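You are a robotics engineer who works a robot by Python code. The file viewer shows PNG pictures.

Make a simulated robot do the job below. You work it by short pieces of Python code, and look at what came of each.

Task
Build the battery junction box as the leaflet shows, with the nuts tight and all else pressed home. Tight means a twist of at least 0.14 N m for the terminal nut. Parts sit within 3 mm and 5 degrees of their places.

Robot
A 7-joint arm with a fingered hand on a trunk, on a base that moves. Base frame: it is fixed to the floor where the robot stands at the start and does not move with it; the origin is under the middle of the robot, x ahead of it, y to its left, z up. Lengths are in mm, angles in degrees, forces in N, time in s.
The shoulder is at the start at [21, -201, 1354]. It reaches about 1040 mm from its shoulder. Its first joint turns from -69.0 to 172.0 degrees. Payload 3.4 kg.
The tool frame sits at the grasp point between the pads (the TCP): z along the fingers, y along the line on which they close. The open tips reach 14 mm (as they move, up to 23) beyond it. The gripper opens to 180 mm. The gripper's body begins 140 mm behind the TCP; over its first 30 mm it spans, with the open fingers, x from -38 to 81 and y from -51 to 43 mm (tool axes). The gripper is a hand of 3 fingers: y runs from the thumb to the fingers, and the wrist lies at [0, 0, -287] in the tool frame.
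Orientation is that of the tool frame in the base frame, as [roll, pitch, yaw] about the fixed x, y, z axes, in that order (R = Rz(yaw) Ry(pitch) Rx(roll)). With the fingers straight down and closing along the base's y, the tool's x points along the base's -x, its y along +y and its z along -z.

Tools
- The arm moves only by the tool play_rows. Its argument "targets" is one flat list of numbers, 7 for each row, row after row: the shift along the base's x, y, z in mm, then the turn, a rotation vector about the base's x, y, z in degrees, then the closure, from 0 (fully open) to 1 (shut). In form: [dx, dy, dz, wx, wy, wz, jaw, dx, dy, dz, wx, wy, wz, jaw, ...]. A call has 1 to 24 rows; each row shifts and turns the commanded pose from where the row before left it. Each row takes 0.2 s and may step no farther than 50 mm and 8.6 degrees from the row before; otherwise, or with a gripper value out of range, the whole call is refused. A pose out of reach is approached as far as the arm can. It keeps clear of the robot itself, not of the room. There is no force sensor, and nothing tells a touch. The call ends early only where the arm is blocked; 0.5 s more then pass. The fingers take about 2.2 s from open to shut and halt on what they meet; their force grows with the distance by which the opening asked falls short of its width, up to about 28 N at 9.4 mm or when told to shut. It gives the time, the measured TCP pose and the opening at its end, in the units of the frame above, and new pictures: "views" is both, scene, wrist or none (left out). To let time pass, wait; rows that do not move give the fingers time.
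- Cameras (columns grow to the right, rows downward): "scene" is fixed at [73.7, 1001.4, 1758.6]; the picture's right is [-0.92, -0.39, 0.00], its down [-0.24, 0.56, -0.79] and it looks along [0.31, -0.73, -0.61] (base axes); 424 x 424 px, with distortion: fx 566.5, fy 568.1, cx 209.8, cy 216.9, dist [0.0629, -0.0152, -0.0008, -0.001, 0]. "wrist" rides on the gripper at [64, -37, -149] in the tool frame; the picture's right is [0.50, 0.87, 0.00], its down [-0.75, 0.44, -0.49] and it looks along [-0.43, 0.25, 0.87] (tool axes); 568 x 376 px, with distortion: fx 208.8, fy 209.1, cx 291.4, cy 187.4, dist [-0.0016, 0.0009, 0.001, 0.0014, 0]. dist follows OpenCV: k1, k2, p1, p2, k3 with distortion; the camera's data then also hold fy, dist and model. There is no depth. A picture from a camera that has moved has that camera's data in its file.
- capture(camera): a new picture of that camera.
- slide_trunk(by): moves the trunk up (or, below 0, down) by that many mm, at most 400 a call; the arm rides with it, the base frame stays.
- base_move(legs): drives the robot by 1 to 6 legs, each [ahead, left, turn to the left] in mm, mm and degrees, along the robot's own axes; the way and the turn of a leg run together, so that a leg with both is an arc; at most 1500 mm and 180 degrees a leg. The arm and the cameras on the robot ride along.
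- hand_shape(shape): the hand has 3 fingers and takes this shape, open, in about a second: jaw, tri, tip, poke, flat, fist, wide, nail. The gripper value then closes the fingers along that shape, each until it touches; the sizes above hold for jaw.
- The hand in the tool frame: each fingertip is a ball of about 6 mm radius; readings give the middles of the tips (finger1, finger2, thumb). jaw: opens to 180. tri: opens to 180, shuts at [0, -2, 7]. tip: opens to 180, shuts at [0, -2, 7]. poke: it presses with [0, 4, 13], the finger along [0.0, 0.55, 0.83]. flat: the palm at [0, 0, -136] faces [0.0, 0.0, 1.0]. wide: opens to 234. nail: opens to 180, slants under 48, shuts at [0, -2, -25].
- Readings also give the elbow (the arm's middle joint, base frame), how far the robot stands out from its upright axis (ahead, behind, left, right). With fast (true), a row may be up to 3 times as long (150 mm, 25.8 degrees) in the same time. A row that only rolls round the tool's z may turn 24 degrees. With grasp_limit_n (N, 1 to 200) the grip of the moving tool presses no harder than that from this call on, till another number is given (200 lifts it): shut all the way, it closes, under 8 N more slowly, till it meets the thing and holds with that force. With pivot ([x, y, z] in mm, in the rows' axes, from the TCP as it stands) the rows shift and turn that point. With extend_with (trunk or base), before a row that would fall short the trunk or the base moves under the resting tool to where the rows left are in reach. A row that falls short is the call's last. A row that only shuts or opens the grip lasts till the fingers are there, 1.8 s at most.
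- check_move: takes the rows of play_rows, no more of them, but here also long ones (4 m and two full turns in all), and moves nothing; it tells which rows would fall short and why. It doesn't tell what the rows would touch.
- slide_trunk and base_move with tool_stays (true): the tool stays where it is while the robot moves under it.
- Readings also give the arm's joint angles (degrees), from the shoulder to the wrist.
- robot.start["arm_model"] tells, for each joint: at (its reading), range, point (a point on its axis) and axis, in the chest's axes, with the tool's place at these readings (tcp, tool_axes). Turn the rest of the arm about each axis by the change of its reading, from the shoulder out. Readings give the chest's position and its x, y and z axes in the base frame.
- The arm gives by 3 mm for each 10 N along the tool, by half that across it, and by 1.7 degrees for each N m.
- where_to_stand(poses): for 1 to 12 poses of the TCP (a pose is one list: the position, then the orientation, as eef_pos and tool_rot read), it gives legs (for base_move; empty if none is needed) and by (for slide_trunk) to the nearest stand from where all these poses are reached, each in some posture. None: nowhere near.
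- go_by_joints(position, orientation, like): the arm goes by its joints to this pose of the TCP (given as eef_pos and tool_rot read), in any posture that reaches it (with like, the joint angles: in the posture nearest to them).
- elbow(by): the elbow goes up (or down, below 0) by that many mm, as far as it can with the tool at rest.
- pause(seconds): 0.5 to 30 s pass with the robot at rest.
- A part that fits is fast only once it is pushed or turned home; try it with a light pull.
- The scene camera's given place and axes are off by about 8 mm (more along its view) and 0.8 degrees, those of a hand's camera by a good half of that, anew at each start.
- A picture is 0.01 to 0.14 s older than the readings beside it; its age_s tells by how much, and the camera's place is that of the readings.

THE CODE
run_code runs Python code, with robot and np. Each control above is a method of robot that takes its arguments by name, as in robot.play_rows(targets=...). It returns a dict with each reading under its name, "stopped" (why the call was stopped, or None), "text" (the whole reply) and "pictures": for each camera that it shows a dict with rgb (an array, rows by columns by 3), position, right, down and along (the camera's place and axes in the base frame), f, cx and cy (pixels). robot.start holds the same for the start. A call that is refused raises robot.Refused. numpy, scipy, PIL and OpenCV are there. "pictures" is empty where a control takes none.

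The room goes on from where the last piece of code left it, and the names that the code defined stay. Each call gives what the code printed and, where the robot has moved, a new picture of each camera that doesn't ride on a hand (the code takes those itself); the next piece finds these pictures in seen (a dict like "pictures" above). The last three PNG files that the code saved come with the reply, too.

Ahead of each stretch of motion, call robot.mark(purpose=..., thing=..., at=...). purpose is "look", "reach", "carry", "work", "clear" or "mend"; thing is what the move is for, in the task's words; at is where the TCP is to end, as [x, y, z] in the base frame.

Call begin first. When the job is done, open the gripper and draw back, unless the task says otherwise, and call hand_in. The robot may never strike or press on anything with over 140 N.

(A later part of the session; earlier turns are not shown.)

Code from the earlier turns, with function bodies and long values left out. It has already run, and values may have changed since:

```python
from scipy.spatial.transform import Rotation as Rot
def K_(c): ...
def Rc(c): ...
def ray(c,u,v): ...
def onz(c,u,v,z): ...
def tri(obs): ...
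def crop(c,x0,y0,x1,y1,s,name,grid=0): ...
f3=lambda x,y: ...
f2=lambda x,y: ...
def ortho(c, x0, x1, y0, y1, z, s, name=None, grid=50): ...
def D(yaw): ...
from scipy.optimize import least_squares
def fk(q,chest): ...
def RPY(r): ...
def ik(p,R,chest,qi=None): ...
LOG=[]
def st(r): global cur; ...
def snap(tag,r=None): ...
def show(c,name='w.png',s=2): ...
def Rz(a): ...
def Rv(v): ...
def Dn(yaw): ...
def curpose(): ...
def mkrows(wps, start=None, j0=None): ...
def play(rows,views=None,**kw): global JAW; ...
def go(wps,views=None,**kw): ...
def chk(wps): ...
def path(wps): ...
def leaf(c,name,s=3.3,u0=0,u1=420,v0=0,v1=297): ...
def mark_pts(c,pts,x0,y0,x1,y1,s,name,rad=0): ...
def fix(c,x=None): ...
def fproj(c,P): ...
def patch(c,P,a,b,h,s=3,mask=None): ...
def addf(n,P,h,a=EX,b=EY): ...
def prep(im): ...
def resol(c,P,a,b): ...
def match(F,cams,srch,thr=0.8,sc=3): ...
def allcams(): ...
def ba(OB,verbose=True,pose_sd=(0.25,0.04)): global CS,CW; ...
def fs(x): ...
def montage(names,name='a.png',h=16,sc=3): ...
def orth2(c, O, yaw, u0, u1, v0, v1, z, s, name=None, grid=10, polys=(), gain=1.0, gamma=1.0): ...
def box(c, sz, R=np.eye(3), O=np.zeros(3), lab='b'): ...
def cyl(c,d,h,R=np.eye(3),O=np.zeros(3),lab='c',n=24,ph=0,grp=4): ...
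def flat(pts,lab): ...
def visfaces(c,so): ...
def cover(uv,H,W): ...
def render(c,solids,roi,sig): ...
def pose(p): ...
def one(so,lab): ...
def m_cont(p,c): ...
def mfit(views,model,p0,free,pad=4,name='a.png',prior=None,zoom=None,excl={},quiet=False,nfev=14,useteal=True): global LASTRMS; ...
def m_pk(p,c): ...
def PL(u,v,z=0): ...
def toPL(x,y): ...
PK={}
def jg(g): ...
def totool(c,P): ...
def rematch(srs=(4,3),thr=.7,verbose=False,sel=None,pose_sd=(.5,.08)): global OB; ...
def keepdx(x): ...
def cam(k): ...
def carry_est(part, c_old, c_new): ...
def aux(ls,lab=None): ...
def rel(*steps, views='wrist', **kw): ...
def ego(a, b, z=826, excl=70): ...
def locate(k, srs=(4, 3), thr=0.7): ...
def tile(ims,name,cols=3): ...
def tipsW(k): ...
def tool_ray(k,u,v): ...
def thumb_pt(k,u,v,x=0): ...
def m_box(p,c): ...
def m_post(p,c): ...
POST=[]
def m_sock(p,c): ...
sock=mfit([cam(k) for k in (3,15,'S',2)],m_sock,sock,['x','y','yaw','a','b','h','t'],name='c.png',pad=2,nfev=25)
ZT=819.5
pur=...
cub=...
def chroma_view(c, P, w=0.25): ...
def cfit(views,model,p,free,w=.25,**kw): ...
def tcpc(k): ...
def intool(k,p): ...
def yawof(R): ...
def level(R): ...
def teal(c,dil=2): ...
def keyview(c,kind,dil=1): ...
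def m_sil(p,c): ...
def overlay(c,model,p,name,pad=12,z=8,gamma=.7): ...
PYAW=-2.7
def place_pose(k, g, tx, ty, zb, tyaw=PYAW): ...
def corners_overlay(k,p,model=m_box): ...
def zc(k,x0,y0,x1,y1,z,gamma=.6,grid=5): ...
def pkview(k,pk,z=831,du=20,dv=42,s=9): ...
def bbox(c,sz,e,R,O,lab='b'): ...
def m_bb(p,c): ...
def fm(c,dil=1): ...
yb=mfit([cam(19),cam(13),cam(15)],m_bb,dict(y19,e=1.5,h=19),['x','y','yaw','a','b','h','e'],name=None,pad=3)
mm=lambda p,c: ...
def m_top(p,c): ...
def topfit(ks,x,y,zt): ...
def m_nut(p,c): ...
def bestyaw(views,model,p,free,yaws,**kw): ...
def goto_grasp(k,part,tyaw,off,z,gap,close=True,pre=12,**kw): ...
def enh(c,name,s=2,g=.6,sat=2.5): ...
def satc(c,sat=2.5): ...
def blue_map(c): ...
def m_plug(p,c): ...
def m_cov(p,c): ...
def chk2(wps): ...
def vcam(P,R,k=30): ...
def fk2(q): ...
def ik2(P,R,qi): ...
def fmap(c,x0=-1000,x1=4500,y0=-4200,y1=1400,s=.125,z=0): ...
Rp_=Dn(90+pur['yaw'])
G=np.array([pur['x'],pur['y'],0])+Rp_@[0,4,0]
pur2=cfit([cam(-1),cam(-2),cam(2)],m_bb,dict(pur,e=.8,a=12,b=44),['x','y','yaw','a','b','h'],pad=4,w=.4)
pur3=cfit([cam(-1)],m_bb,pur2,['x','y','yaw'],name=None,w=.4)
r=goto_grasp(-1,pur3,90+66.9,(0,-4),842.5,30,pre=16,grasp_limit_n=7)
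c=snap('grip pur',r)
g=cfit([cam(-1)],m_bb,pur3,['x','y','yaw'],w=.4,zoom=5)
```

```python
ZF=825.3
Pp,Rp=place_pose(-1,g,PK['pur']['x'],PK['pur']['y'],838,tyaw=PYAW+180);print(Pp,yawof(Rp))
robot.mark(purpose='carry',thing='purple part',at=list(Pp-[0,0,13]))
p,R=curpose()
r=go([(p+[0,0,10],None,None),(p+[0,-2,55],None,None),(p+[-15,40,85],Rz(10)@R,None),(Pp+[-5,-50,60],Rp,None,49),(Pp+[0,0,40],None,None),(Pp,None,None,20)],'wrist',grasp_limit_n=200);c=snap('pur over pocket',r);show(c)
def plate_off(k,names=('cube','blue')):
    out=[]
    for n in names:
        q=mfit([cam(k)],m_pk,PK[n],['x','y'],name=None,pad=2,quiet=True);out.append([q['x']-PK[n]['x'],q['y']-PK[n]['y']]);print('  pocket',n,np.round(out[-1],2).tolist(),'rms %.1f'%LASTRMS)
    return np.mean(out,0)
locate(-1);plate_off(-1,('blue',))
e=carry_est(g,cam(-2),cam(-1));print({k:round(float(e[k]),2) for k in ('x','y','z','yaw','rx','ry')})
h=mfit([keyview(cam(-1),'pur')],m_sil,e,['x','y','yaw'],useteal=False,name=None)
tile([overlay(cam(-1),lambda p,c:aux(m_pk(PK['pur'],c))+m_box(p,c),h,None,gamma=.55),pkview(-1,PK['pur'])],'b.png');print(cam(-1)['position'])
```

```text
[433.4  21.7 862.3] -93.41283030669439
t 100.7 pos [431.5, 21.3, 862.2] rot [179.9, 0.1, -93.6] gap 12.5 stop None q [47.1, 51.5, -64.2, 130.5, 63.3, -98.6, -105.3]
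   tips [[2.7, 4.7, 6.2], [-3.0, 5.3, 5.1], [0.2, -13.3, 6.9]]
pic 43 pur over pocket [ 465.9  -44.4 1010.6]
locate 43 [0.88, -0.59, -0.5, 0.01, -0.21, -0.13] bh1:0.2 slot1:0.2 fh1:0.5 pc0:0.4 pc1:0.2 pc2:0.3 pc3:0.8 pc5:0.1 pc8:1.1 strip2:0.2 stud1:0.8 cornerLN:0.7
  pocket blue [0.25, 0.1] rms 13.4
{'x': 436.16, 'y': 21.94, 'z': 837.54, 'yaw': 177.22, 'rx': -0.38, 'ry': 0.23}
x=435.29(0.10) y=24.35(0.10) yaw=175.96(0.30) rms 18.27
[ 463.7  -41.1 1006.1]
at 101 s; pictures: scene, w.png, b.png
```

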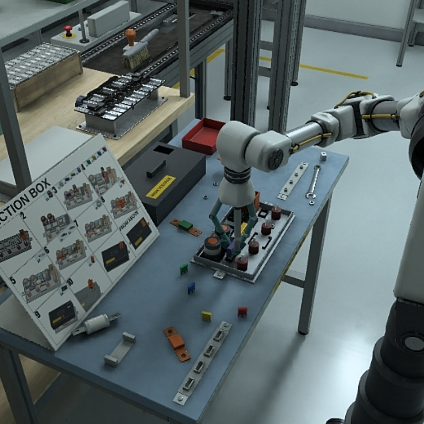

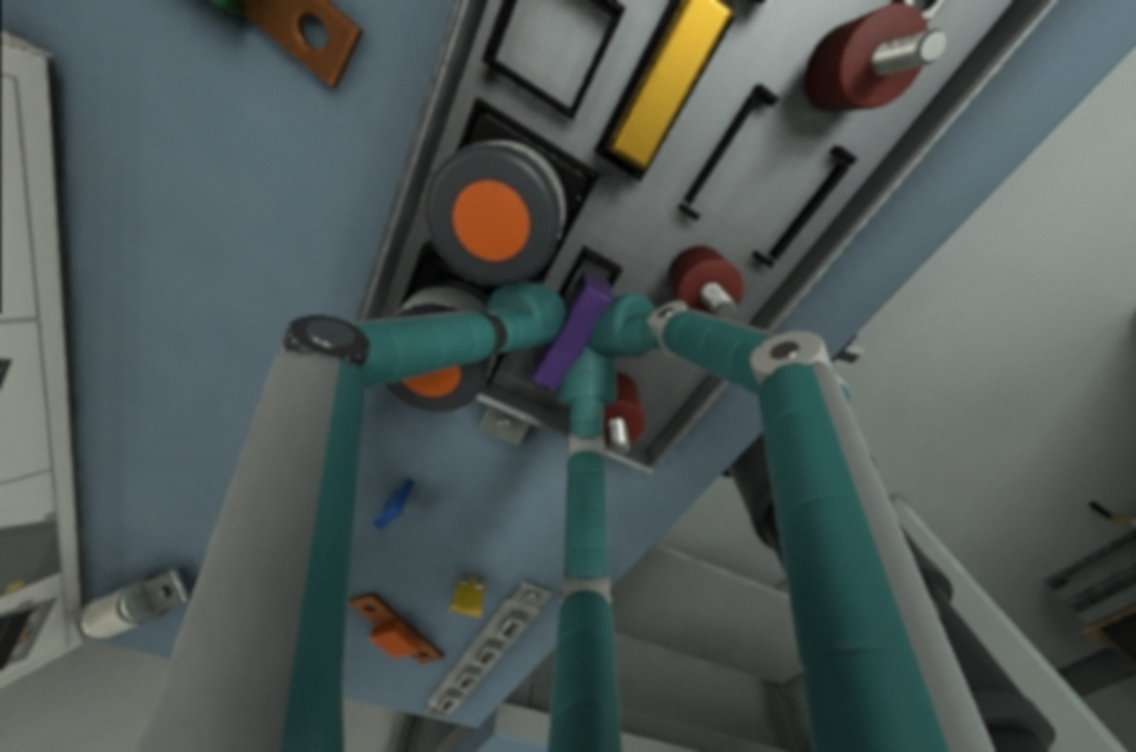

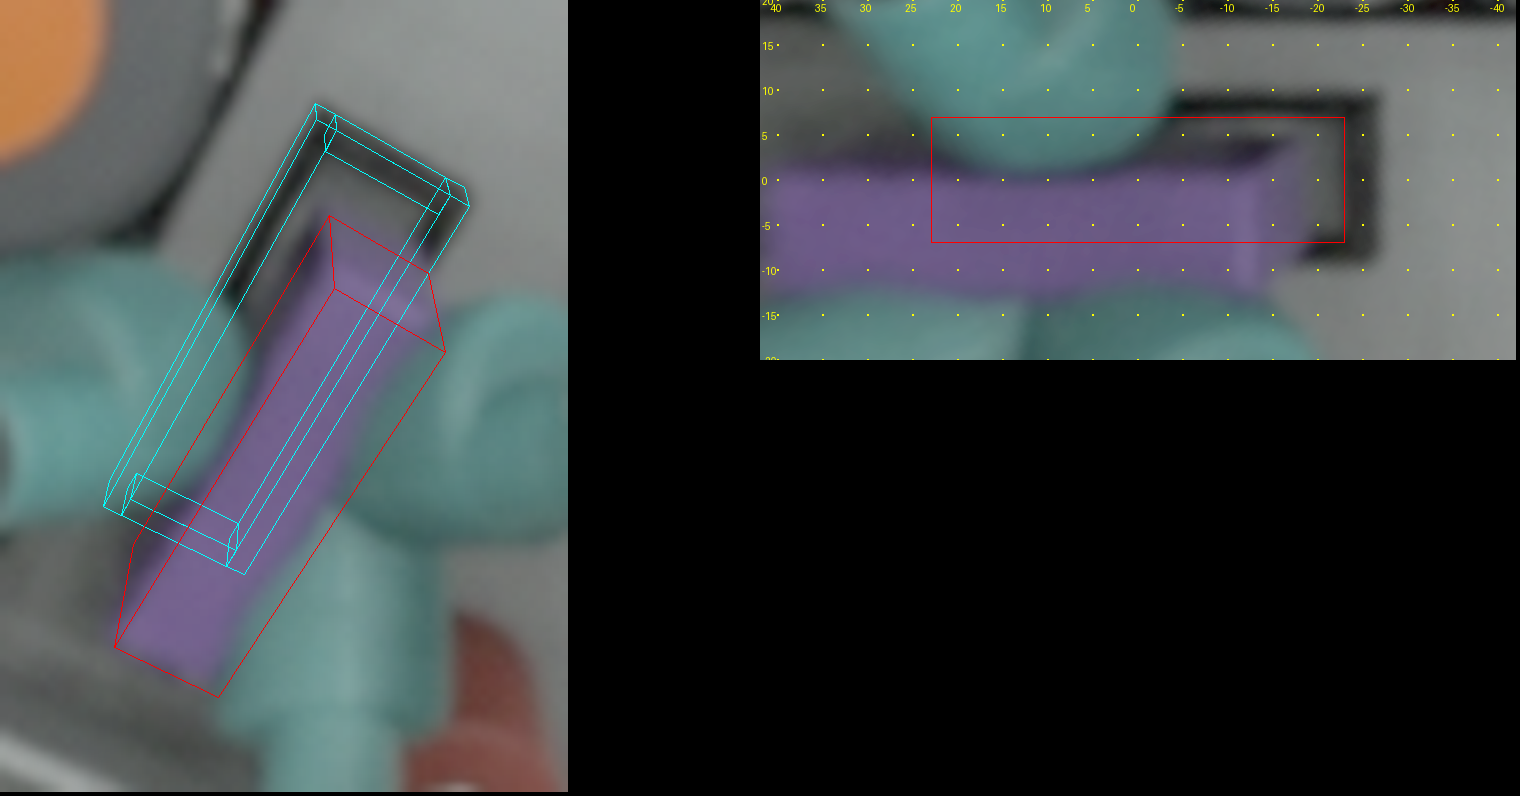

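```python
r=rel((.5,-1.9,-3),(0,0,-9,0,None,3));c=snap('pur in',r);a=ego(-2,-1)
tile([pkview(-1,PK['pur'])],'b.png')
```

```text
t 101.8 pos [432.9, 19.8, 848.7] rot [179.8, 0.1, -93.7] gap 12.6 stop None q [46.2, 51.5, -64.8, 129.6, 62.1, -97.4, -106.1]
   tips [[2.7, 4.7, 6.2], [-2.7, 6.2, 4.9], [-0.4, -12.4, 6.6]]
pic 44 pur in [466.6 -46.1 999.4]
ego 43->44 TCP shift [-0.08, -1.71, -12.4] turn [-0.13, -0.26, -0.01] n 88 med 0.34
at 102 s; pictures: scene, b.png
```

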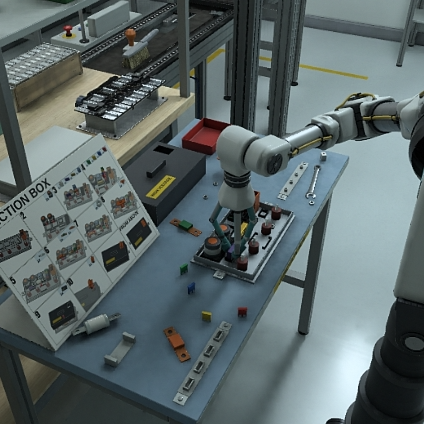

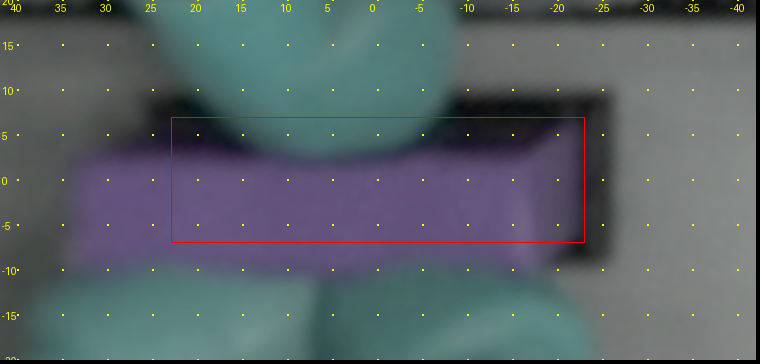

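```python
def press_pull(thing,press=7.5,pull=2.2,pre=0.):
    p,R=curpose();robot.mark(purpose='work',thing=thing,at=[float(v) for v in p])
    r=rel((0,0,-press,0,None,3),(0,0,0));snap(thing+' pressed',r);a=ego(-2,-1);df=pre+press+a[2];print('pressed with about %.0f N'%(df/.3))
    r=rel((0,0,df+pull,0,None,2),(0,0,0));snap(thing+' pull',r);b=ego(-2,-1);print('pull held about %.1f N'%((pull-b[2])/.3));return pull-b[2]
left=press_pull('purple part')
yi=mfit([cam(43),cam(36)],m_bb,dict(yb,x=PK['yel']['x'],y=PK['yel']['y'],z=825.3,yaw=PYAW,rx=0,ry=0),['x','y','z','rx','ry'],name='a.png',pad=1);print('yellow top',yi['z']+yi['h'],'on table',yb['z']+yb['h'])
```

```text
t 102.7 pos [434.3, 19.8, 846.6] rot [179.9, 0.1, -93.5] gap 12.9 stop None q [46.0, 51.3, -65.1, 129.3, 61.5, -97.2, -106.2]
   tips [[2.9, 6.2, 6.3], [-2.7, 6.2, 4.9], [-0.4, -12.4, 6.6]]
pic 45 purple part pressed [466.1 -45.7 995.6]
ego 44->45 TCP shift [-0.24, 0.5, -2.75] turn [-0.07, -0.34, -0.03] n 87 med 0.14
pressed with about 16 N
t 103.5 pos [434.3, 19.7, 847.0] rot [179.6, 0.1, -93.6] gap 12.3 stop None q [46.1, 51.3, -65.0, 129.3, 61.9, -97.4, -106.1]
   tips [[2.9, 6.2, 6.3], [-2.7, 6.2, 4.9], [-0.4, -12.4, 6.6]]
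pic 46 purple part pull [466.3 -45.4 996.8]
ego 45->46 TCP shift [0.07, -0.09, 0.36] turn [0.05, 0.33, 0.0] n 81 med 0.07
pull held about 6.1 N
x=443.95(0.23) y=-65.74(0.20) z=819.68(0.35) rx=3.87(0.72) ry=2.90(0.65) rms 15.41
yellow top 840.9270784606096 on table 840.7494526117848
at 104 s; pictures: scene, a.png
```

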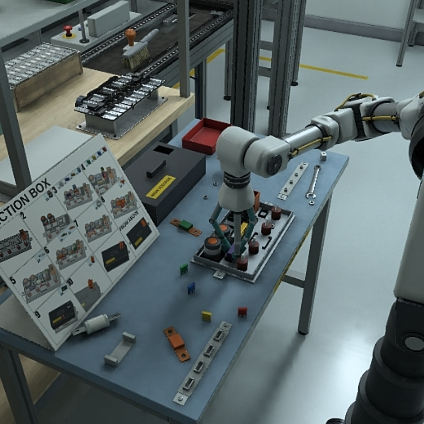

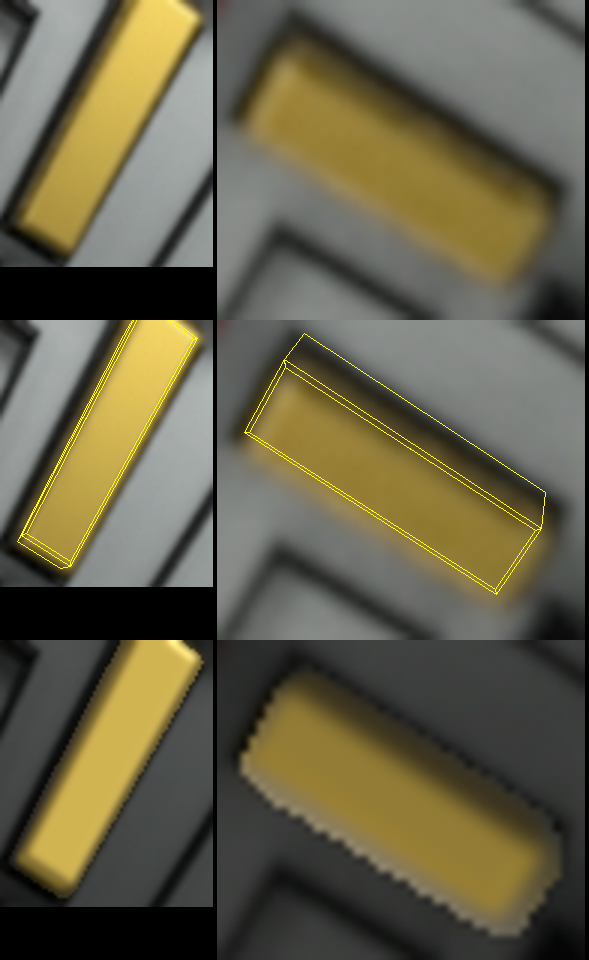

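```python
print('pinch: distal',thumb_pt(43,497,334,0),'mid',thumb_pt(43,400,351,0),'tip',LOG[43]['tips'][2])
def f1_pt(k,u,v):
    o,d=tool_ray(k,*f2(u,v));n=np.array([-.5,.866,0]);t=(2.5-o@n)/(d@n);return o+d*t
print('f1',f1_pt(43,672,322),f1_pt(43,745,352))
def finger_pts(tips):
    # (point, radius) along each finger in the tool frame
    out=[]
    for t,a in zip(tips,(30,150,270)):
        e=np.array([np.cos(np.radians(a)),np.sin(np.radians(a)),0]);t=np.array(t,float);r=t@e
        sl=np.interp(r,[5,22,34,60],[.58,.49,.41,.2])
        for s_ in np.arange(0,84,3.): out.append(np.r_[t+e*sl*s_-[0,0,s_],5 if s_<4 else 6.2 if s_<70 else 8])
    return np.array(out)
def sd_box(P,c,sz,yaw):
    q=(P-np.array(c))@Rz(yaw);q[:,2]-=sz[2]/2;d=abs(q)-np.array(sz)/2;return np.linalg.norm(np.maximum(d,0),axis=1)+np.minimum(d.max(1),0)
def sd_cyl(P,c,d,h):
    q=P-np.array(c);e=np.c_[np.hypot(q[:,0],q[:,1])-d/2,abs(q[:,2]-h/2)-h/2];return np.linalg.norm(np.maximum(e,0),axis=1)+np.minimum(e.max(1),0)
STUD=[np.array([p['x']-1.3,p['y']+.3]) for p in POST]
OBS={'socket':lambda P:sd_box(P,[sock['x']-1.3,sock['y']+.3,823],[51,31,62],PYAW),'floor':lambda P:P[:,2]-ZF}
for i in range(4):
    OBS['post%d'%(i+1)]=lambda P,i=i:sd_cyl(P,[*STUD[i],823],25,28.5);OBS['stud%d'%(i+1)]=lambda P,i=i:sd_cyl(P,[*STUD[i],823],8,47)
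OBS['contL']=lambda P:sd_cyl(P,[480.2,46.1,823],40,55);OBS['contR']=lambda P:sd_cyl(P,[477.4,-9.4,823],40,55)
for n,(u,v,a,b) in dict(wN=(-76.5,0,3,272),wF=(77,0,3,272),wL=(0,135.5,156,3),wR=(0,-134.5,156,3)).items(): OBS[n]=lambda P,u=u,v=v,a=a,b=b:sd_box(P,PL(u,v,823),[a,b,17],PYAW)
OBS['block']=lambda P:sd_box(P,PL(36,-57.5,823),[74,32,17],PYAW)
def clearance(P,R,tips,skip=()):
    F=finger_pts(tips);W=F[:,:3]@R.T+P;d={n:(f(W.copy())-F[:,3]).min() for n,f in OBS.items() if n not in skip};return sorted(d.items(),key=lambda t:t[1])[:3]
tp=np.array([[4,5.5,6],[-4,5.5,6],[0,-16,6.5]]);out=[]
for side in (90,270):
  for tu in range(-30,11,5):
    for tv in range(-40,41,10):
        R_=Rz(PYAW)@Rv([-tv,0,0])@Rv([0,tu,0])@Dn(side);mid=np.array([0,-5.2,6.2])
        P_=np.array([PK['cube']['x'],PK['cube']['y'],ZF+14.5])-R_@mid
        cl=clearance(P_,R_,tp);out.append((cl[0][1],side,tu,tv,[(n,round(d,1)) for n,d in cl]))
out.sort(key=lambda t:-t[0])
for o in out[:8]: print(o[1:])
print([o[1:] for o in out if o[2]==0 and o[3]==0])
def m_cub(p,c):
    R,O=pose(p);t=np.arange(10)*np.pi/5
    return m_bb(p,c)+[flat(np.c_[2.5*np.cos(t),2.5*np.sin(t),0*t+p['h']]@R.T+O,'hole')]
cub2=mfit([cam(40),cam(2),cam(37),cam('S')],m_cub,dict(cub,e=.8,x=346),['x','y','yaw','a','b','h'],pad=3)
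```

```text
pinch: distal [  0.  -31.6 -25.4] mid [  0.  -50.7 -56.1] tip [  0.2 -13.3   6.9]
f1 [ 27.   18.5 -12.5] [ 38.3  25.  -48.1]
(90, -10, 40, [('socket', np.float64(-1.1)), ('post4', np.float64(0.1)), ('block', np.float64(4.6))])
(270, -20, -30, [('socket', np.float64(-1.2)), ('post4', np.float64(-1.0)), ('wR', np.float64(1.5))])
(90, -10, 30, [('post4', np.float64(-1.4)), ('socket', np.float64(-1.1)), ('stud4', np.float64(6.8))])
(90, -15, 40, [('post4', np.float64(-1.6)), ('socket', np.float64(2.4)), ('block', np.float64(5.2))])
(270, -25, -30, [('post4', np.float64(-2.3)), ('wR', np.float64(0.2)), ('socket', np.float64(2.1))])
(270, -20, -10, [('post4', np.float64(-2.6)), ('socket', np.float64(-2.5)), ('floor', np.float64(5.4))])
(270, -25, -20, [('post4', np.float64(-2.7)), ('socket', np.float64(1.5)), ('floor', np.float64(4.1))])
(90, -10, 20, [('post4', np.float64(-2.7)), ('socket', np.float64(-1.1)), ('stud4', np.float64(4.1))])
[(90, 0, 0, [('socket', np.float64(-5.1)), ('stud4', np.float64(-0.8)), ('post4', np.float64(-0.7))]), (270, 0, 0, [('socket', np.float64(-15.7)), ('post4', np.float64(2.3)), ('floor', np.float64(9.2))])]
x=347.06(0.08) y=-515.16(0.08) yaw=30.47(0.41) a=14.40(0.33) b=20.41(0.33) h=22.51(0.24) rms 8.72
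at 104 s; pictures: a.png
```

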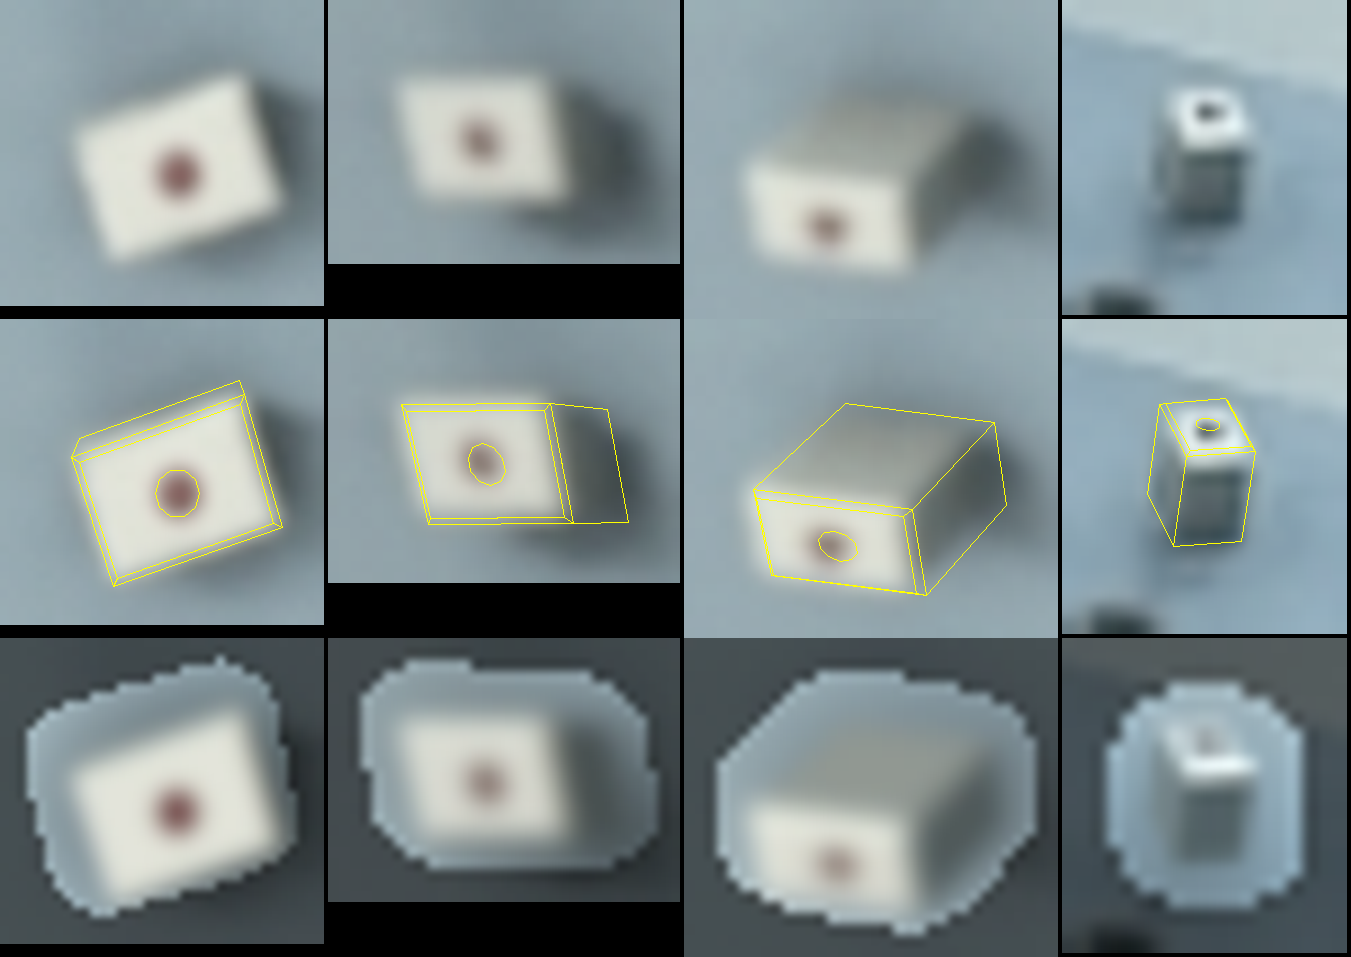

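```python
def rtips(r): return np.array([[.866*r,.5*r,7],[-.866*r,.5*r,7],[0,-r,7]])
out=[];CC=np.array([PK['cube']['x'],PK['cube']['y'],0])
for zb in (828.5,):
  for tu in range(-16,1,2):
    for tv in range(-10,41,5):
        R_=Rz(PYAW)@Rv([-tv,0,0])@Rv([0,tu,0])@Dn(90);mid=np.array([0,-5.2,6.2])
        P_=CC+[0,0,zb+16.5]-R_@mid
        cl=clearance(P_,R_,tp);cl2=clearance(P_+R_@[0,-1.2,0],R_,rtips(15.8))
        out.append((min(cl[0][1],cl2[0][1]+.5),tu,tv,[(n,round(float(d),1)) for n,d in cl[:2]+cl2[:2]]))
out.sort(key=lambda t:-t[0])
for o in out[:14]: print(o[1:])
for yw in (90,100,110): print(yw,clearance(CC+[0,0,ZF+22.5+11],Dn(yw+PYAW),rtips(6)))
```

```text
(-10, 30, [('socket', -0.5), ('post4', 0.1), ('post4', -1.0), ('socket', -0.8)])
(-10, 35, [('socket', -0.6), ('post4', 0.3), ('socket', -0.8), ('post4', -0.8)])
(-10, 40, [('socket', -0.7), ('post4', 0.6), ('socket', -0.8), ('post4', -0.5)])
(-10, 25, [('socket', -0.6), ('post4', -0.1), ('post4', -1.2), ('socket', -1.0)])
(-12, 40, [('post4', -0.2), ('socket', 0.6), ('post4', -1.2), ('socket', 0.2)])
(-10, 20, [('socket', -0.7), ('post4', -0.4), ('post4', -1.4), ('socket', -1.0)])
(-12, 35, [('post4', -0.5), ('socket', 0.7), ('post4', -1.5), ('socket', 0.2)])
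(-10, 15, [('socket', -0.8), ('post4', -0.7), ('post4', -1.7), ('socket', -1.0)])
(-12, 30, [('post4', -0.7), ('socket', 0.7), ('post4', -1.8), ('socket', 0.2)])
(-14, 40, [('post4', -0.9), ('socket', 1.9), ('post4', -1.9), ('socket', 1.3)])
(-10, 10, [('post4', -0.9), ('socket', -0.8), ('post4', -1.9), ('socket', -0.1)])
(-12, 25, [('post4', -0.9), ('socket', 0.7), ('post4', -2.0), ('socket', 0.2)])
(-12, 20, [('post4', -1.1), ('socket', 0.7), ('post4', -2.2), ('socket', 0.1)])
(-10, 5, [('stud4', -1.6), ('post4', -1.1), ('post4', -2.2), ('stud4', -2.0)])
90 [('socket', np.float64(2.035565455860472)), ('stud4', np.float64(7.113632002662679)), ('post4', np.float64(8.619998408255263))]
100 [('socket', np.float64(-2.295603541333701)), ('stud4', np.float64(6.593919784801137)), ('post4', np.float64(8.46787134943186))]
110 [('socket', np.float64(-5.795237611636627)), ('stud4', np.float64(7.279268317897391)), ('post4', np.float64(8.669216629232949))]
at 104 s; pictures: none, as the robot has not moved
```

```python
for tv in (0,15):
  for tu in (-3,-5,-7):
    Rt=Rz(PYAW)@Rv([0,tu,0]);R_=Rt@Rv([-tv,0,0])@Dn(90);P_=CC+[0,0,830.5]+Rt@[0,0,17]-R_@mid
    print(tu,tv,[(n,round(float(d),1)) for n,d in clearance(P_,R_,tp)+clearance(P_+R_@[0,-1.2,0],R_,rtips(15.8))[:2]])
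robot.mark(purpose='clear',thing='purple part',at=[430,20,905])
r=rel((0,0,-1.8,0,jg(24),1),views=None)
Rcu=Rz(cub2['yaw'])@Rv([-12,0,0])@Dn(90)
Gc=np.array([cub2['x'],cub2['y'],ZT+17])-Rcu@[0,-4.3,7]
robot.mark(purpose='reach',thing='white part',at=list(Gc))
p,R=curpose()
r=go([(p+[-3,0,45],None,None),(p+[-10,-25,72],None,None),(Gc+[5,60,80],Rcu,jg(34),49),(Gc+[0,0,32],None,None)],'wrist');c=snap('over cube',r);show(c)
cub3=mfit([fm(cam(-1))],m_cub,cub2,['x','y','yaw'],pad=3,useteal=False,zoom=6);print(intool(-1,cub3))
```

```text
-3 0 [('socket', -3.1), ('stud4', -0.0), ('post4', 1.2), ('stud4', -1.0), ('socket', 0.0)]
-5 0 [('socket', -1.5), ('stud4', -1.5), ('post4', 0.2), ('stud4', -2.3), ('post4', -0.9)]
-7 0 [('stud4', -2.7), ('post4', -0.8), ('socket', 0.1), ('stud4', -3.4), ('post4', -1.9)]
-3 15 [('socket', -3.8), ('post4', 1.7), ('stud4', 4.7), ('socket', -3.3), ('post4', 0.7)]
-5 15 [('socket', -1.8), ('post4', 0.8), ('stud4', 3.9), ('socket', -1.6), ('post4', -0.3)]
-7 15 [('post4', -0.1), ('socket', 0.2), ('stud4', 3.3), ('post4', -1.2), ('socket', 0.3)]
t 104.3 pos [432.7, 20.7, 847.4] rot [179.9, 0.1, -93.6] gap 19.0 stop None q [46.1, 51.4, -65.0, 129.4, 61.7, -97.2, -106.1]
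   tips [[5.2, 8.1, 5.7], [-6.6, 8.9, 6.3], [0.7, -14.7, 6.3]]
t 109.5 pos [348.4, -512.1, 874.5] rot [-179.9, 11.6, 120.6] gap 32.5 stop None q [35.0, 103.2, -66.2, 104.9, 80.0, -52.4, -19.2]
   tips [[20.0, 11.7, 7.3], [-20.5, 11.4, 8.4], [0.1, -24.7, 8.0]]
pic 47 over cube [ 269.1 -451.6 1008.4]
x=347.86(0.08) y=-517.45(0.08) yaw=30.28(0.50) rms 5.61
[ 6.8 -3.1 54.8]
at 109 s; pictures: scene, w.png, a.png
```

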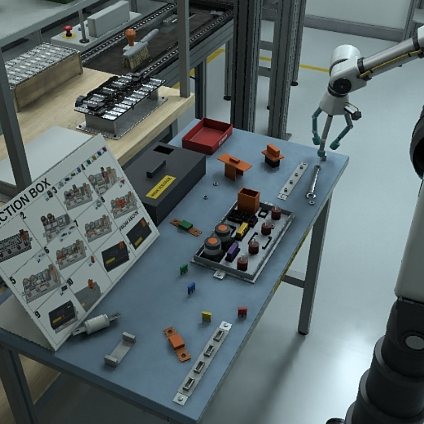

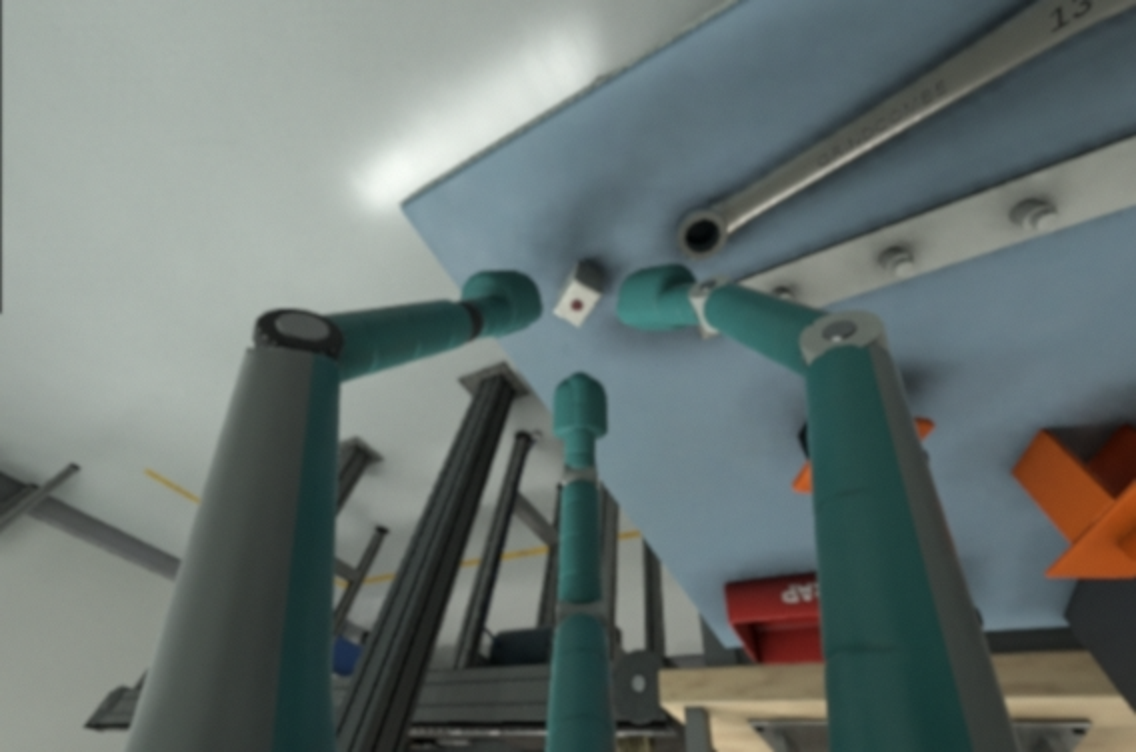

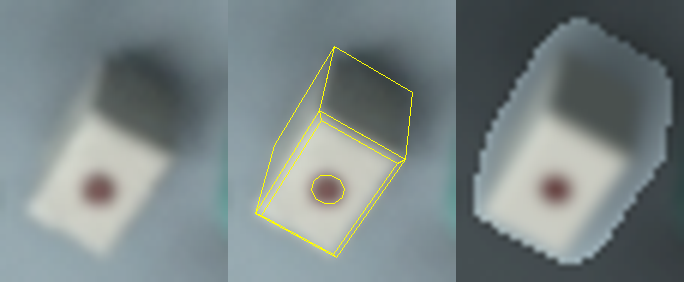

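```python
def goto(k,G,Rg,pre=12,gap=None,**kw):
    P,R=tcpc(k);d=np.array(G)-P;w=Rot.from_matrix(Rg@R.T).as_rotvec(degrees=True);print('d',d,'w',w)
    return rel(*([(d[0],d[1],d[2]+pre,w),(0,0,-pre,0,None if gap is None else jg(gap))] if pre else [(d[0],d[1],d[2],w,None if gap is None else jg(gap))]),**kw)
cub3.update(a=14,b=20,yaw=30.4)
Rcu=Rz(30.4)@Rv([-12,0,0])@Dn(90);Gc=np.array([cub3['x'],cub3['y'],ZT+16.5])-Rcu@[0,-3.2,7]
r=goto(-1,Gc,Rcu,14,27);c=snap('at cube',r)
cub4=mfit([fm(cam(-1))],m_cub,cub3,['x','y','yaw'],pad=3,useteal=False,zoom=6);print(intool(-1,dict(cub4,z=ZT+16.5)))
```

```text
d [  1.5  -2.5 -31.7] w [-0.3 -0.3 -0.2]
t 110.6 pos [350.2, -516.7, 842.6] rot [-179.9, 11.9, 120.6] gap 28.1 stop None q [33.4, 100.3, -68.0, 102.2, 77.3, -49.4, -18.0]
   tips [[17.9, 11.3, 6.9], [-18.6, 10.8, 6.9], [-0.2, -20.4, 7.6]]
pic 48 at cube [ 271.3 -454.9  976. ]
x=347.98(0.06) y=-520.51(0.06) yaw=31.67(0.30) rms 9.21
[-0.7 -3.8  6.9]
at 111 s; pictures: scene, a.png
```

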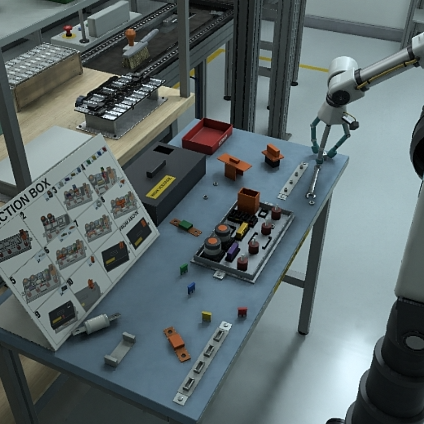

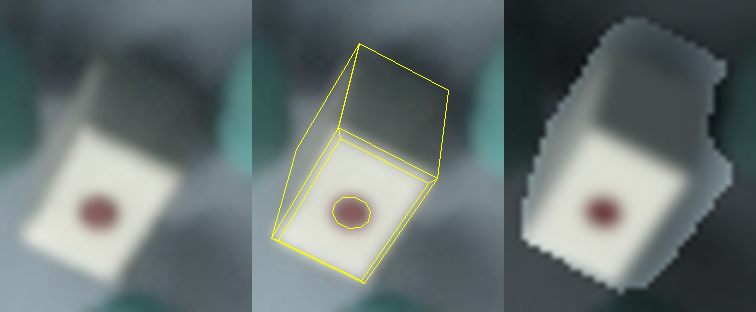

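```python
sh=Rcu@[-.7,-.4,0]
r=rel((sh[0],sh[1],0,0,jg(20)),(0,0,0,0,jg(11),1),(0,0,0),grasp_limit_n=7);c=snap('grip cube',r)
g=mfit([fm(cam(-1))],m_cub,cub4,['x','y','yaw'],pad=3,useteal=False,zoom=8);print(intool(-1,dict(g,z=ZT+16.5)))
```

```text
t 112.2 pos [350.6, -516.1, 843.0] rot [-179.9, 12.0, 120.6] gap 17.6 stop None q [33.4, 100.4, -68.0, 102.3, 77.3, -49.4, -18.0]
   tips [[10.9, 7.2, 5.9], [-10.5, 5.9, 5.5], [0.6, -12.6, 6.5]]
pic 49 grip cube [ 271.3 -455.1  976.5]
x=349.37(0.07) y=-517.19(0.07) yaw=51.65(0.60) rms 7.35
[ 1.2 -1.6  6.9]
at 112 s; pictures: scene, a.png
```

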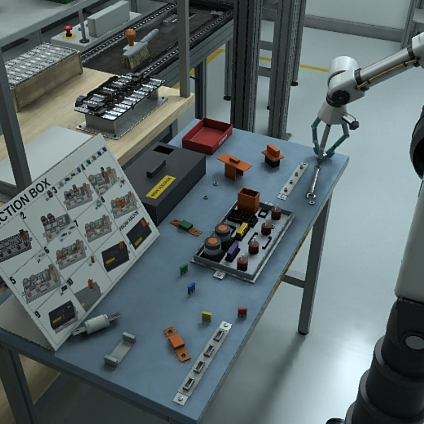

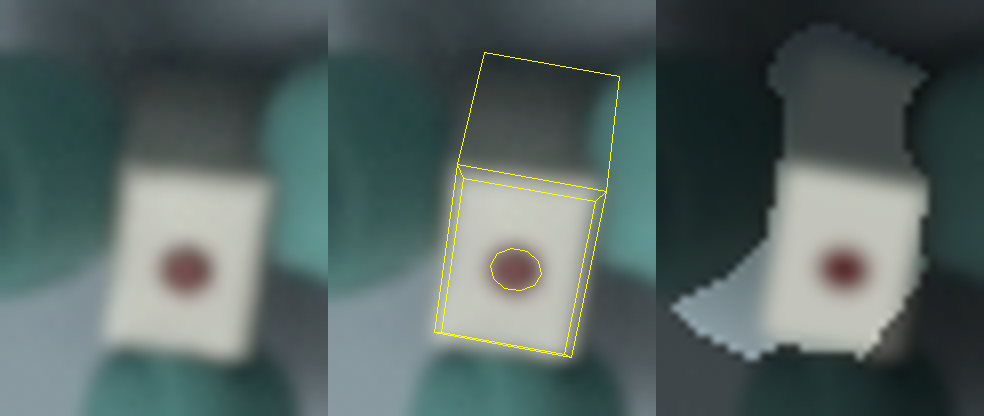

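```python
g=mfit([fm(cam(-1))],m_cub,dict(g,rx=0,ry=0),['x','y','yaw','rx','ry'],pad=3,useteal=False,name=None,prior=dict(rx=(0,6),ry=(0,6)))
g0=dict(g);tips=LOG[-1]['tips']
def placeT(k,g,c,zb,yaw,tu=0,tv=0):
    P,R=tcpc(k);Rp,O=pose(g);T=Rz(PYAW)@Rv([-tv,tu,0])@Rz(yaw)@Rp.T
    return np.array([c[0],c[1],zb])+T@(P-O),T@R
out=[]
for yw in (0,180):
  for tu in (-12,-8,-4,0):
    for tv in (-12,-8,0,4,8,12):
        P_,R_=placeT(-1,g,CC,831,yw,tu,tv);cl=clearance(P_,R_,tips);out.append((cl[0][1],yw,tu,tv,[(n,round(float(d),1)) for n,d in cl]))
out.sort(key=lambda t:-t[0])
for o in out[:8]: print(o[1:])
print('fresh grips, part upright');out=[]
for yw in (0,180):
  for tu in range(-30,1,5):
    for tv in range(-35,36,5):
        R_=Rz(PYAW)@Rv([-tv,0,0])@Rv([0,tu,0])@Dn(yw);P_=CC+[0,0,830.5+16]-R_@[0,1.4,6.5];cl=clearance(P_,R_,rtips(13.5));out.append((cl[0][1],yw,tu,tv,[(n,round(float(d),1)) for n,d in cl]))
out.sort(key=lambda t:-t[0])
for o in out[:5]+[o for o in out if o[2]==0][:5]: print(o[1:])
```

```text
x=353.38(0.51) y=-522.34(0.44) yaw=51.83(0.49) rx=-14.60(1.28) ry=3.92(0.76) rms 5.02
(0, -12, 12, [('socket', 3.5), ('post4', 4.4), ('stud4', 12.0)])
(0, -12, 8, [('socket', 2.7), ('post4', 3.3), ('stud4', 9.9)])
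(0, -8, 12, [('socket', 1.5), ('post4', 5.8), ('stud4', 13.2)])
(0, -12, 4, [('socket', 1.4), ('post4', 2.2), ('stud4', 7.4)])
(0, -8, 8, [('socket', 0.4), ('post4', 4.8), ('stud4', 10.9)])
(0, -12, 0, [('socket', -0.3), ('post4', 1.3), ('stud4', 4.7)])
(0, -4, 12, [('socket', -0.4), ('post4', 7.4), ('stud4', 14.5)])
(0, -12, -8, [('stud4', -1.0), ('socket', -0.5), ('post4', -0.1)])
fresh grips, part upright
(180, -25, 30, [('post4', 1.5), ('socket', 2.5), ('floor', 8.9)])
(180, -25, 25, [('post4', 1.4), ('socket', 2.5), ('floor', 9.1)])
(180, -25, 35, [('post4', 1.4), ('socket', 2.5), ('floor', 8.7)])
(180, -20, 35, [('socket', 1.3), ('post4', 2.6), ('floor', 9.5)])
(180, -20, 30, [('socket', 1.3), ('post4', 2.6), ('floor', 9.7)])
(180, 0, 35, [('socket', -3.9), ('post4', 6.2), ('stud3', 9.9)])
(180, 0, 30, [('socket', -4.3), ('post4', 6.2), ('floor', 13.1)])
(180, 0, 25, [('socket', -4.9), ('post4', 6.1), ('wR', 12.8)])
(180, 0, 20, [('socket', -5.3), ('post4', 6.0), ('wR', 11.6)])
(0, 0, -35, [('socket', -5.3), ('post4', 0.5), ('stud4', 8.9)])
at 112 s; pictures: none, as the robot has not moved
```

```python
robot.mark(purpose='carry',thing='white part',at=[420,-163,855])
r=rel((0,0,8,0,None,1),(12,18,40,0,None,2));c=snap('cube lifted',r)
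e=carry_est(g,cam(-2),cam(-1))
g1=mfit([fm(cam(-1),0)],m_cub,e,['x','y','yaw','rx','ry'],pad=3,useteal=False,name='a.png',zoom=8,nfev=25);print({k:round(float(e[k]),1) for k in ('x','y','z','yaw','rx','ry')})
P,R=tcpc(-1);print('part axis in tool',(R.T@pose(g1)[0][:,2]*100).round(), intool(-1,g1))
```

```text
t 113.4 pos [363.9, -500.4, 889.9] rot [-179.9, 12.0, 120.6] gap 18.0 stop None q [35.3, 102.7, -63.3, 106.3, 79.1, -55.8, -17.4]
   tips [[10.9, 7.2, 5.9], [-10.5, 5.9, 5.5], [-0.2, -12.5, 5.6]]
pic 50 cube lifted [ 285.  -437.6 1023.8]
x=366.22(0.44) y=-506.01(0.31) yaw=52.90(0.57) rx=-15.35(1.03) ry=7.80(0.70) rms 10.72
{'x': 367.0, 'y': -505.1, 'z': 866.9, 'yaw': 51.4, 'rx': -14.6, 'ry': 4.0}
part axis in tool [   9.    2. -100.] [-1.1 -0.8 23.8]
at 113 s; pictures: scene, a.png
```

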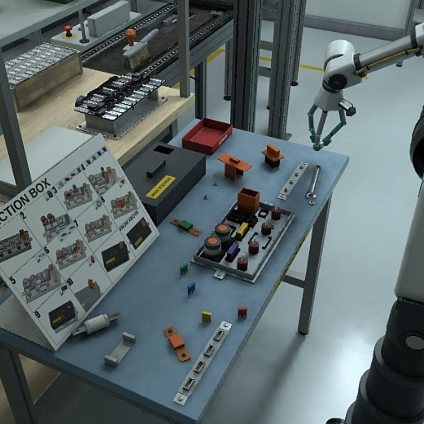

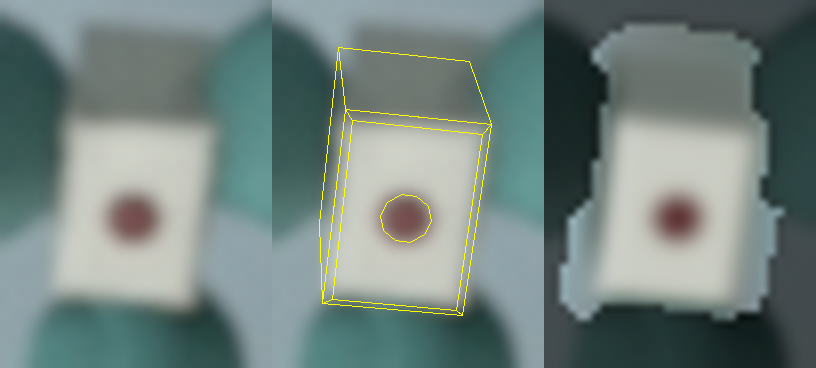

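```python
tile([zc(-1,272,132,312,184,16,.8,2)],'a.png')
```

```text
at 113 s; pictures: a.png
```

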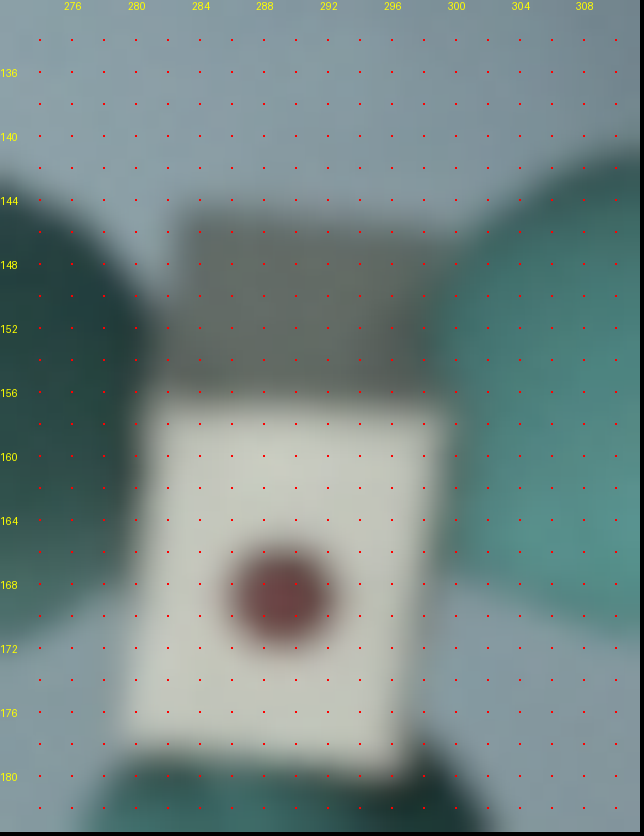

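```python
def pnp(c,picks,p0,free,prior={}):
    L=np.array([a for a,b in picks],float);uv=np.array([b for a,b in picks],float)
    def f(x):
        p=dict(p0,**dict(zip(free,x)));R,O=pose(p)
        return np.r_[(fproj(c,L@R.T+O)-uv).ravel()/.4,[(p[k]-v[0])/v[1] for k,v in prior.items()]]
    r=least_squares(f,[p0.get(k,0) for k in free]);p=dict(p0,**dict(zip(free,map(float,r.x))));print({k:round(p[k],2) for k in free},'res',np.round(r.fun[:2*len(L)]*.4,1));return p
H_=22.5
g1=pnp(cam(-1),[((-7,10,H_),(280.7,156.3)),((7,10,H_),(299.5,157.3)),((-7,-10,H_),(278.8,178.3)),((7,-10,H_),(296.3,180.3)),((-7,10,0),(282.7,144.7)),((0,0,H_),(289.2,168.8))],dict(e,rx=-5,ry=0),['x','y','z','yaw','rx','ry'],dict(z=(866.7,.7)))
P,R=tcpc(-1);print('axis in tool',(R.T@pose(g1)[0][:,2]*100).round(),intool(-1,g1))
tips=LOG[-1]['tips'];out=[]
for yw in (0,180):
  for tu in (-14,-10,-7,-4,0):
    for tv in (-10,0,5,10,14):
        P_,R_=placeT(-1,g1,CC,831,yw,tu,tv);cl=clearance(P_,R_,tips);out.append((cl[0][1],yw,tu,tv,[(n,round(float(d),1)) for n,d in cl[:2]]))
out.sort(key=lambda t:-t[0])
for o in out[:12]: print(o[1:])
```

```text
{'x': 364.44, 'y': -502.77, 'z': 866.4, 'yaw': 55.03, 'rx': -7.5, 'ry': 3.39} res [ 0.1 -0.5 -0.1  0.4  0.2  0.5  0.2  0.2 -0.1 -0.2 -0.3 -0.2]
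axis in tool [  -7.   -0. -100.] [ 2.6 -0.7 23.5]
(0, -14, 14, [('post4', 3.3), ('socket', 4.2)])
(0, -10, 14, [('socket', 2.2), ('post4', 4.4)])
(0, -14, 10, [('post4', 2.0), ('socket', 3.5)])
(0, -10, 10, [('socket', 1.3), ('post4', 3.3)])
(0, -7, 14, [('socket', 0.7), ('post4', 5.4)])
(0, -14, 5, [('post4', 0.5), ('socket', 2.3)])
(0, -10, 5, [('socket', -0.2), ('post4', 2.0)])
(0, -7, 10, [('socket', -0.3), ('post4', 4.4)])
(0, -4, 14, [('socket', -0.7), ('post4', 6.3)])
(0, -14, 0, [('post4', -0.8), ('socket', 0.7)])
(0, -4, 10, [('socket', -1.8), ('post4', 5.4)])
(0, -7, 5, [('socket', -2.0), ('post4', 3.2)])
at 113 s; pictures: none, as the robot has not moved
```

```python
Pp,Rp=placeT(-1,g1,CC+[-1,1,0],840,0,-7,8);print(Pp,Rot.from_matrix(Rp).as_euler('xyz',degrees=True))
p,R=curpose()
r=go([(p+[20,80,30],None,None),(Pp+[-8,0,55],Rp,None),(Pp+[-2,1,20],None,None,35),(Pp,None,None,20)],'wrist');c=snap('cube over pocket',r);show(c)
locate(-1);plate_off(-1,('blue',))
e=carry_est(g1,cam(-2),cam(-1));print({k:round(float(e[k]),2) for k in ('x','y','z','yaw','rx','ry')})
tile([overlay(cam(-1),lambda p,c:aux(m_pk(PK['cube'],c))+m_box(p,c),e,None,z=12),zc(-1,268,122,316,184,12,.7,2)],'b.png')
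```

```text
[ 418.5 -163.1  863.4] [170.3   8.1  61.9]
t 116.6 pos [416.3, -161.0, 863.7] rot [170.3, 8.5, 62.0] gap 17.3 stop None q [39.3, 71.9, -60.6, 134.1, 54.9, -93.6, 86.8]
   tips [[12.2, 5.7, 5.7], [-9.3, 4.8, 5.7], [-0.2, -12.5, 5.6]]
pic 51 cube over pocket [401.7 -57.7 994.9]
locate 51 [0.93, -0.22, 0.92, 0.12, -0.03, 0.09] nut2:0.3 nut1:0.9 stripb:0.0 pc1:0.5 pc9:0.9
  pocket blue [-0.24, -0.68] rms 9.8
{'x': 419.25, 'y': -163.15, 'z': 839.15, 'yaw': -2.19, 'rx': -8.18, 'ry': -6.87}
at 117 s; pictures: scene, w.png, b.png
```

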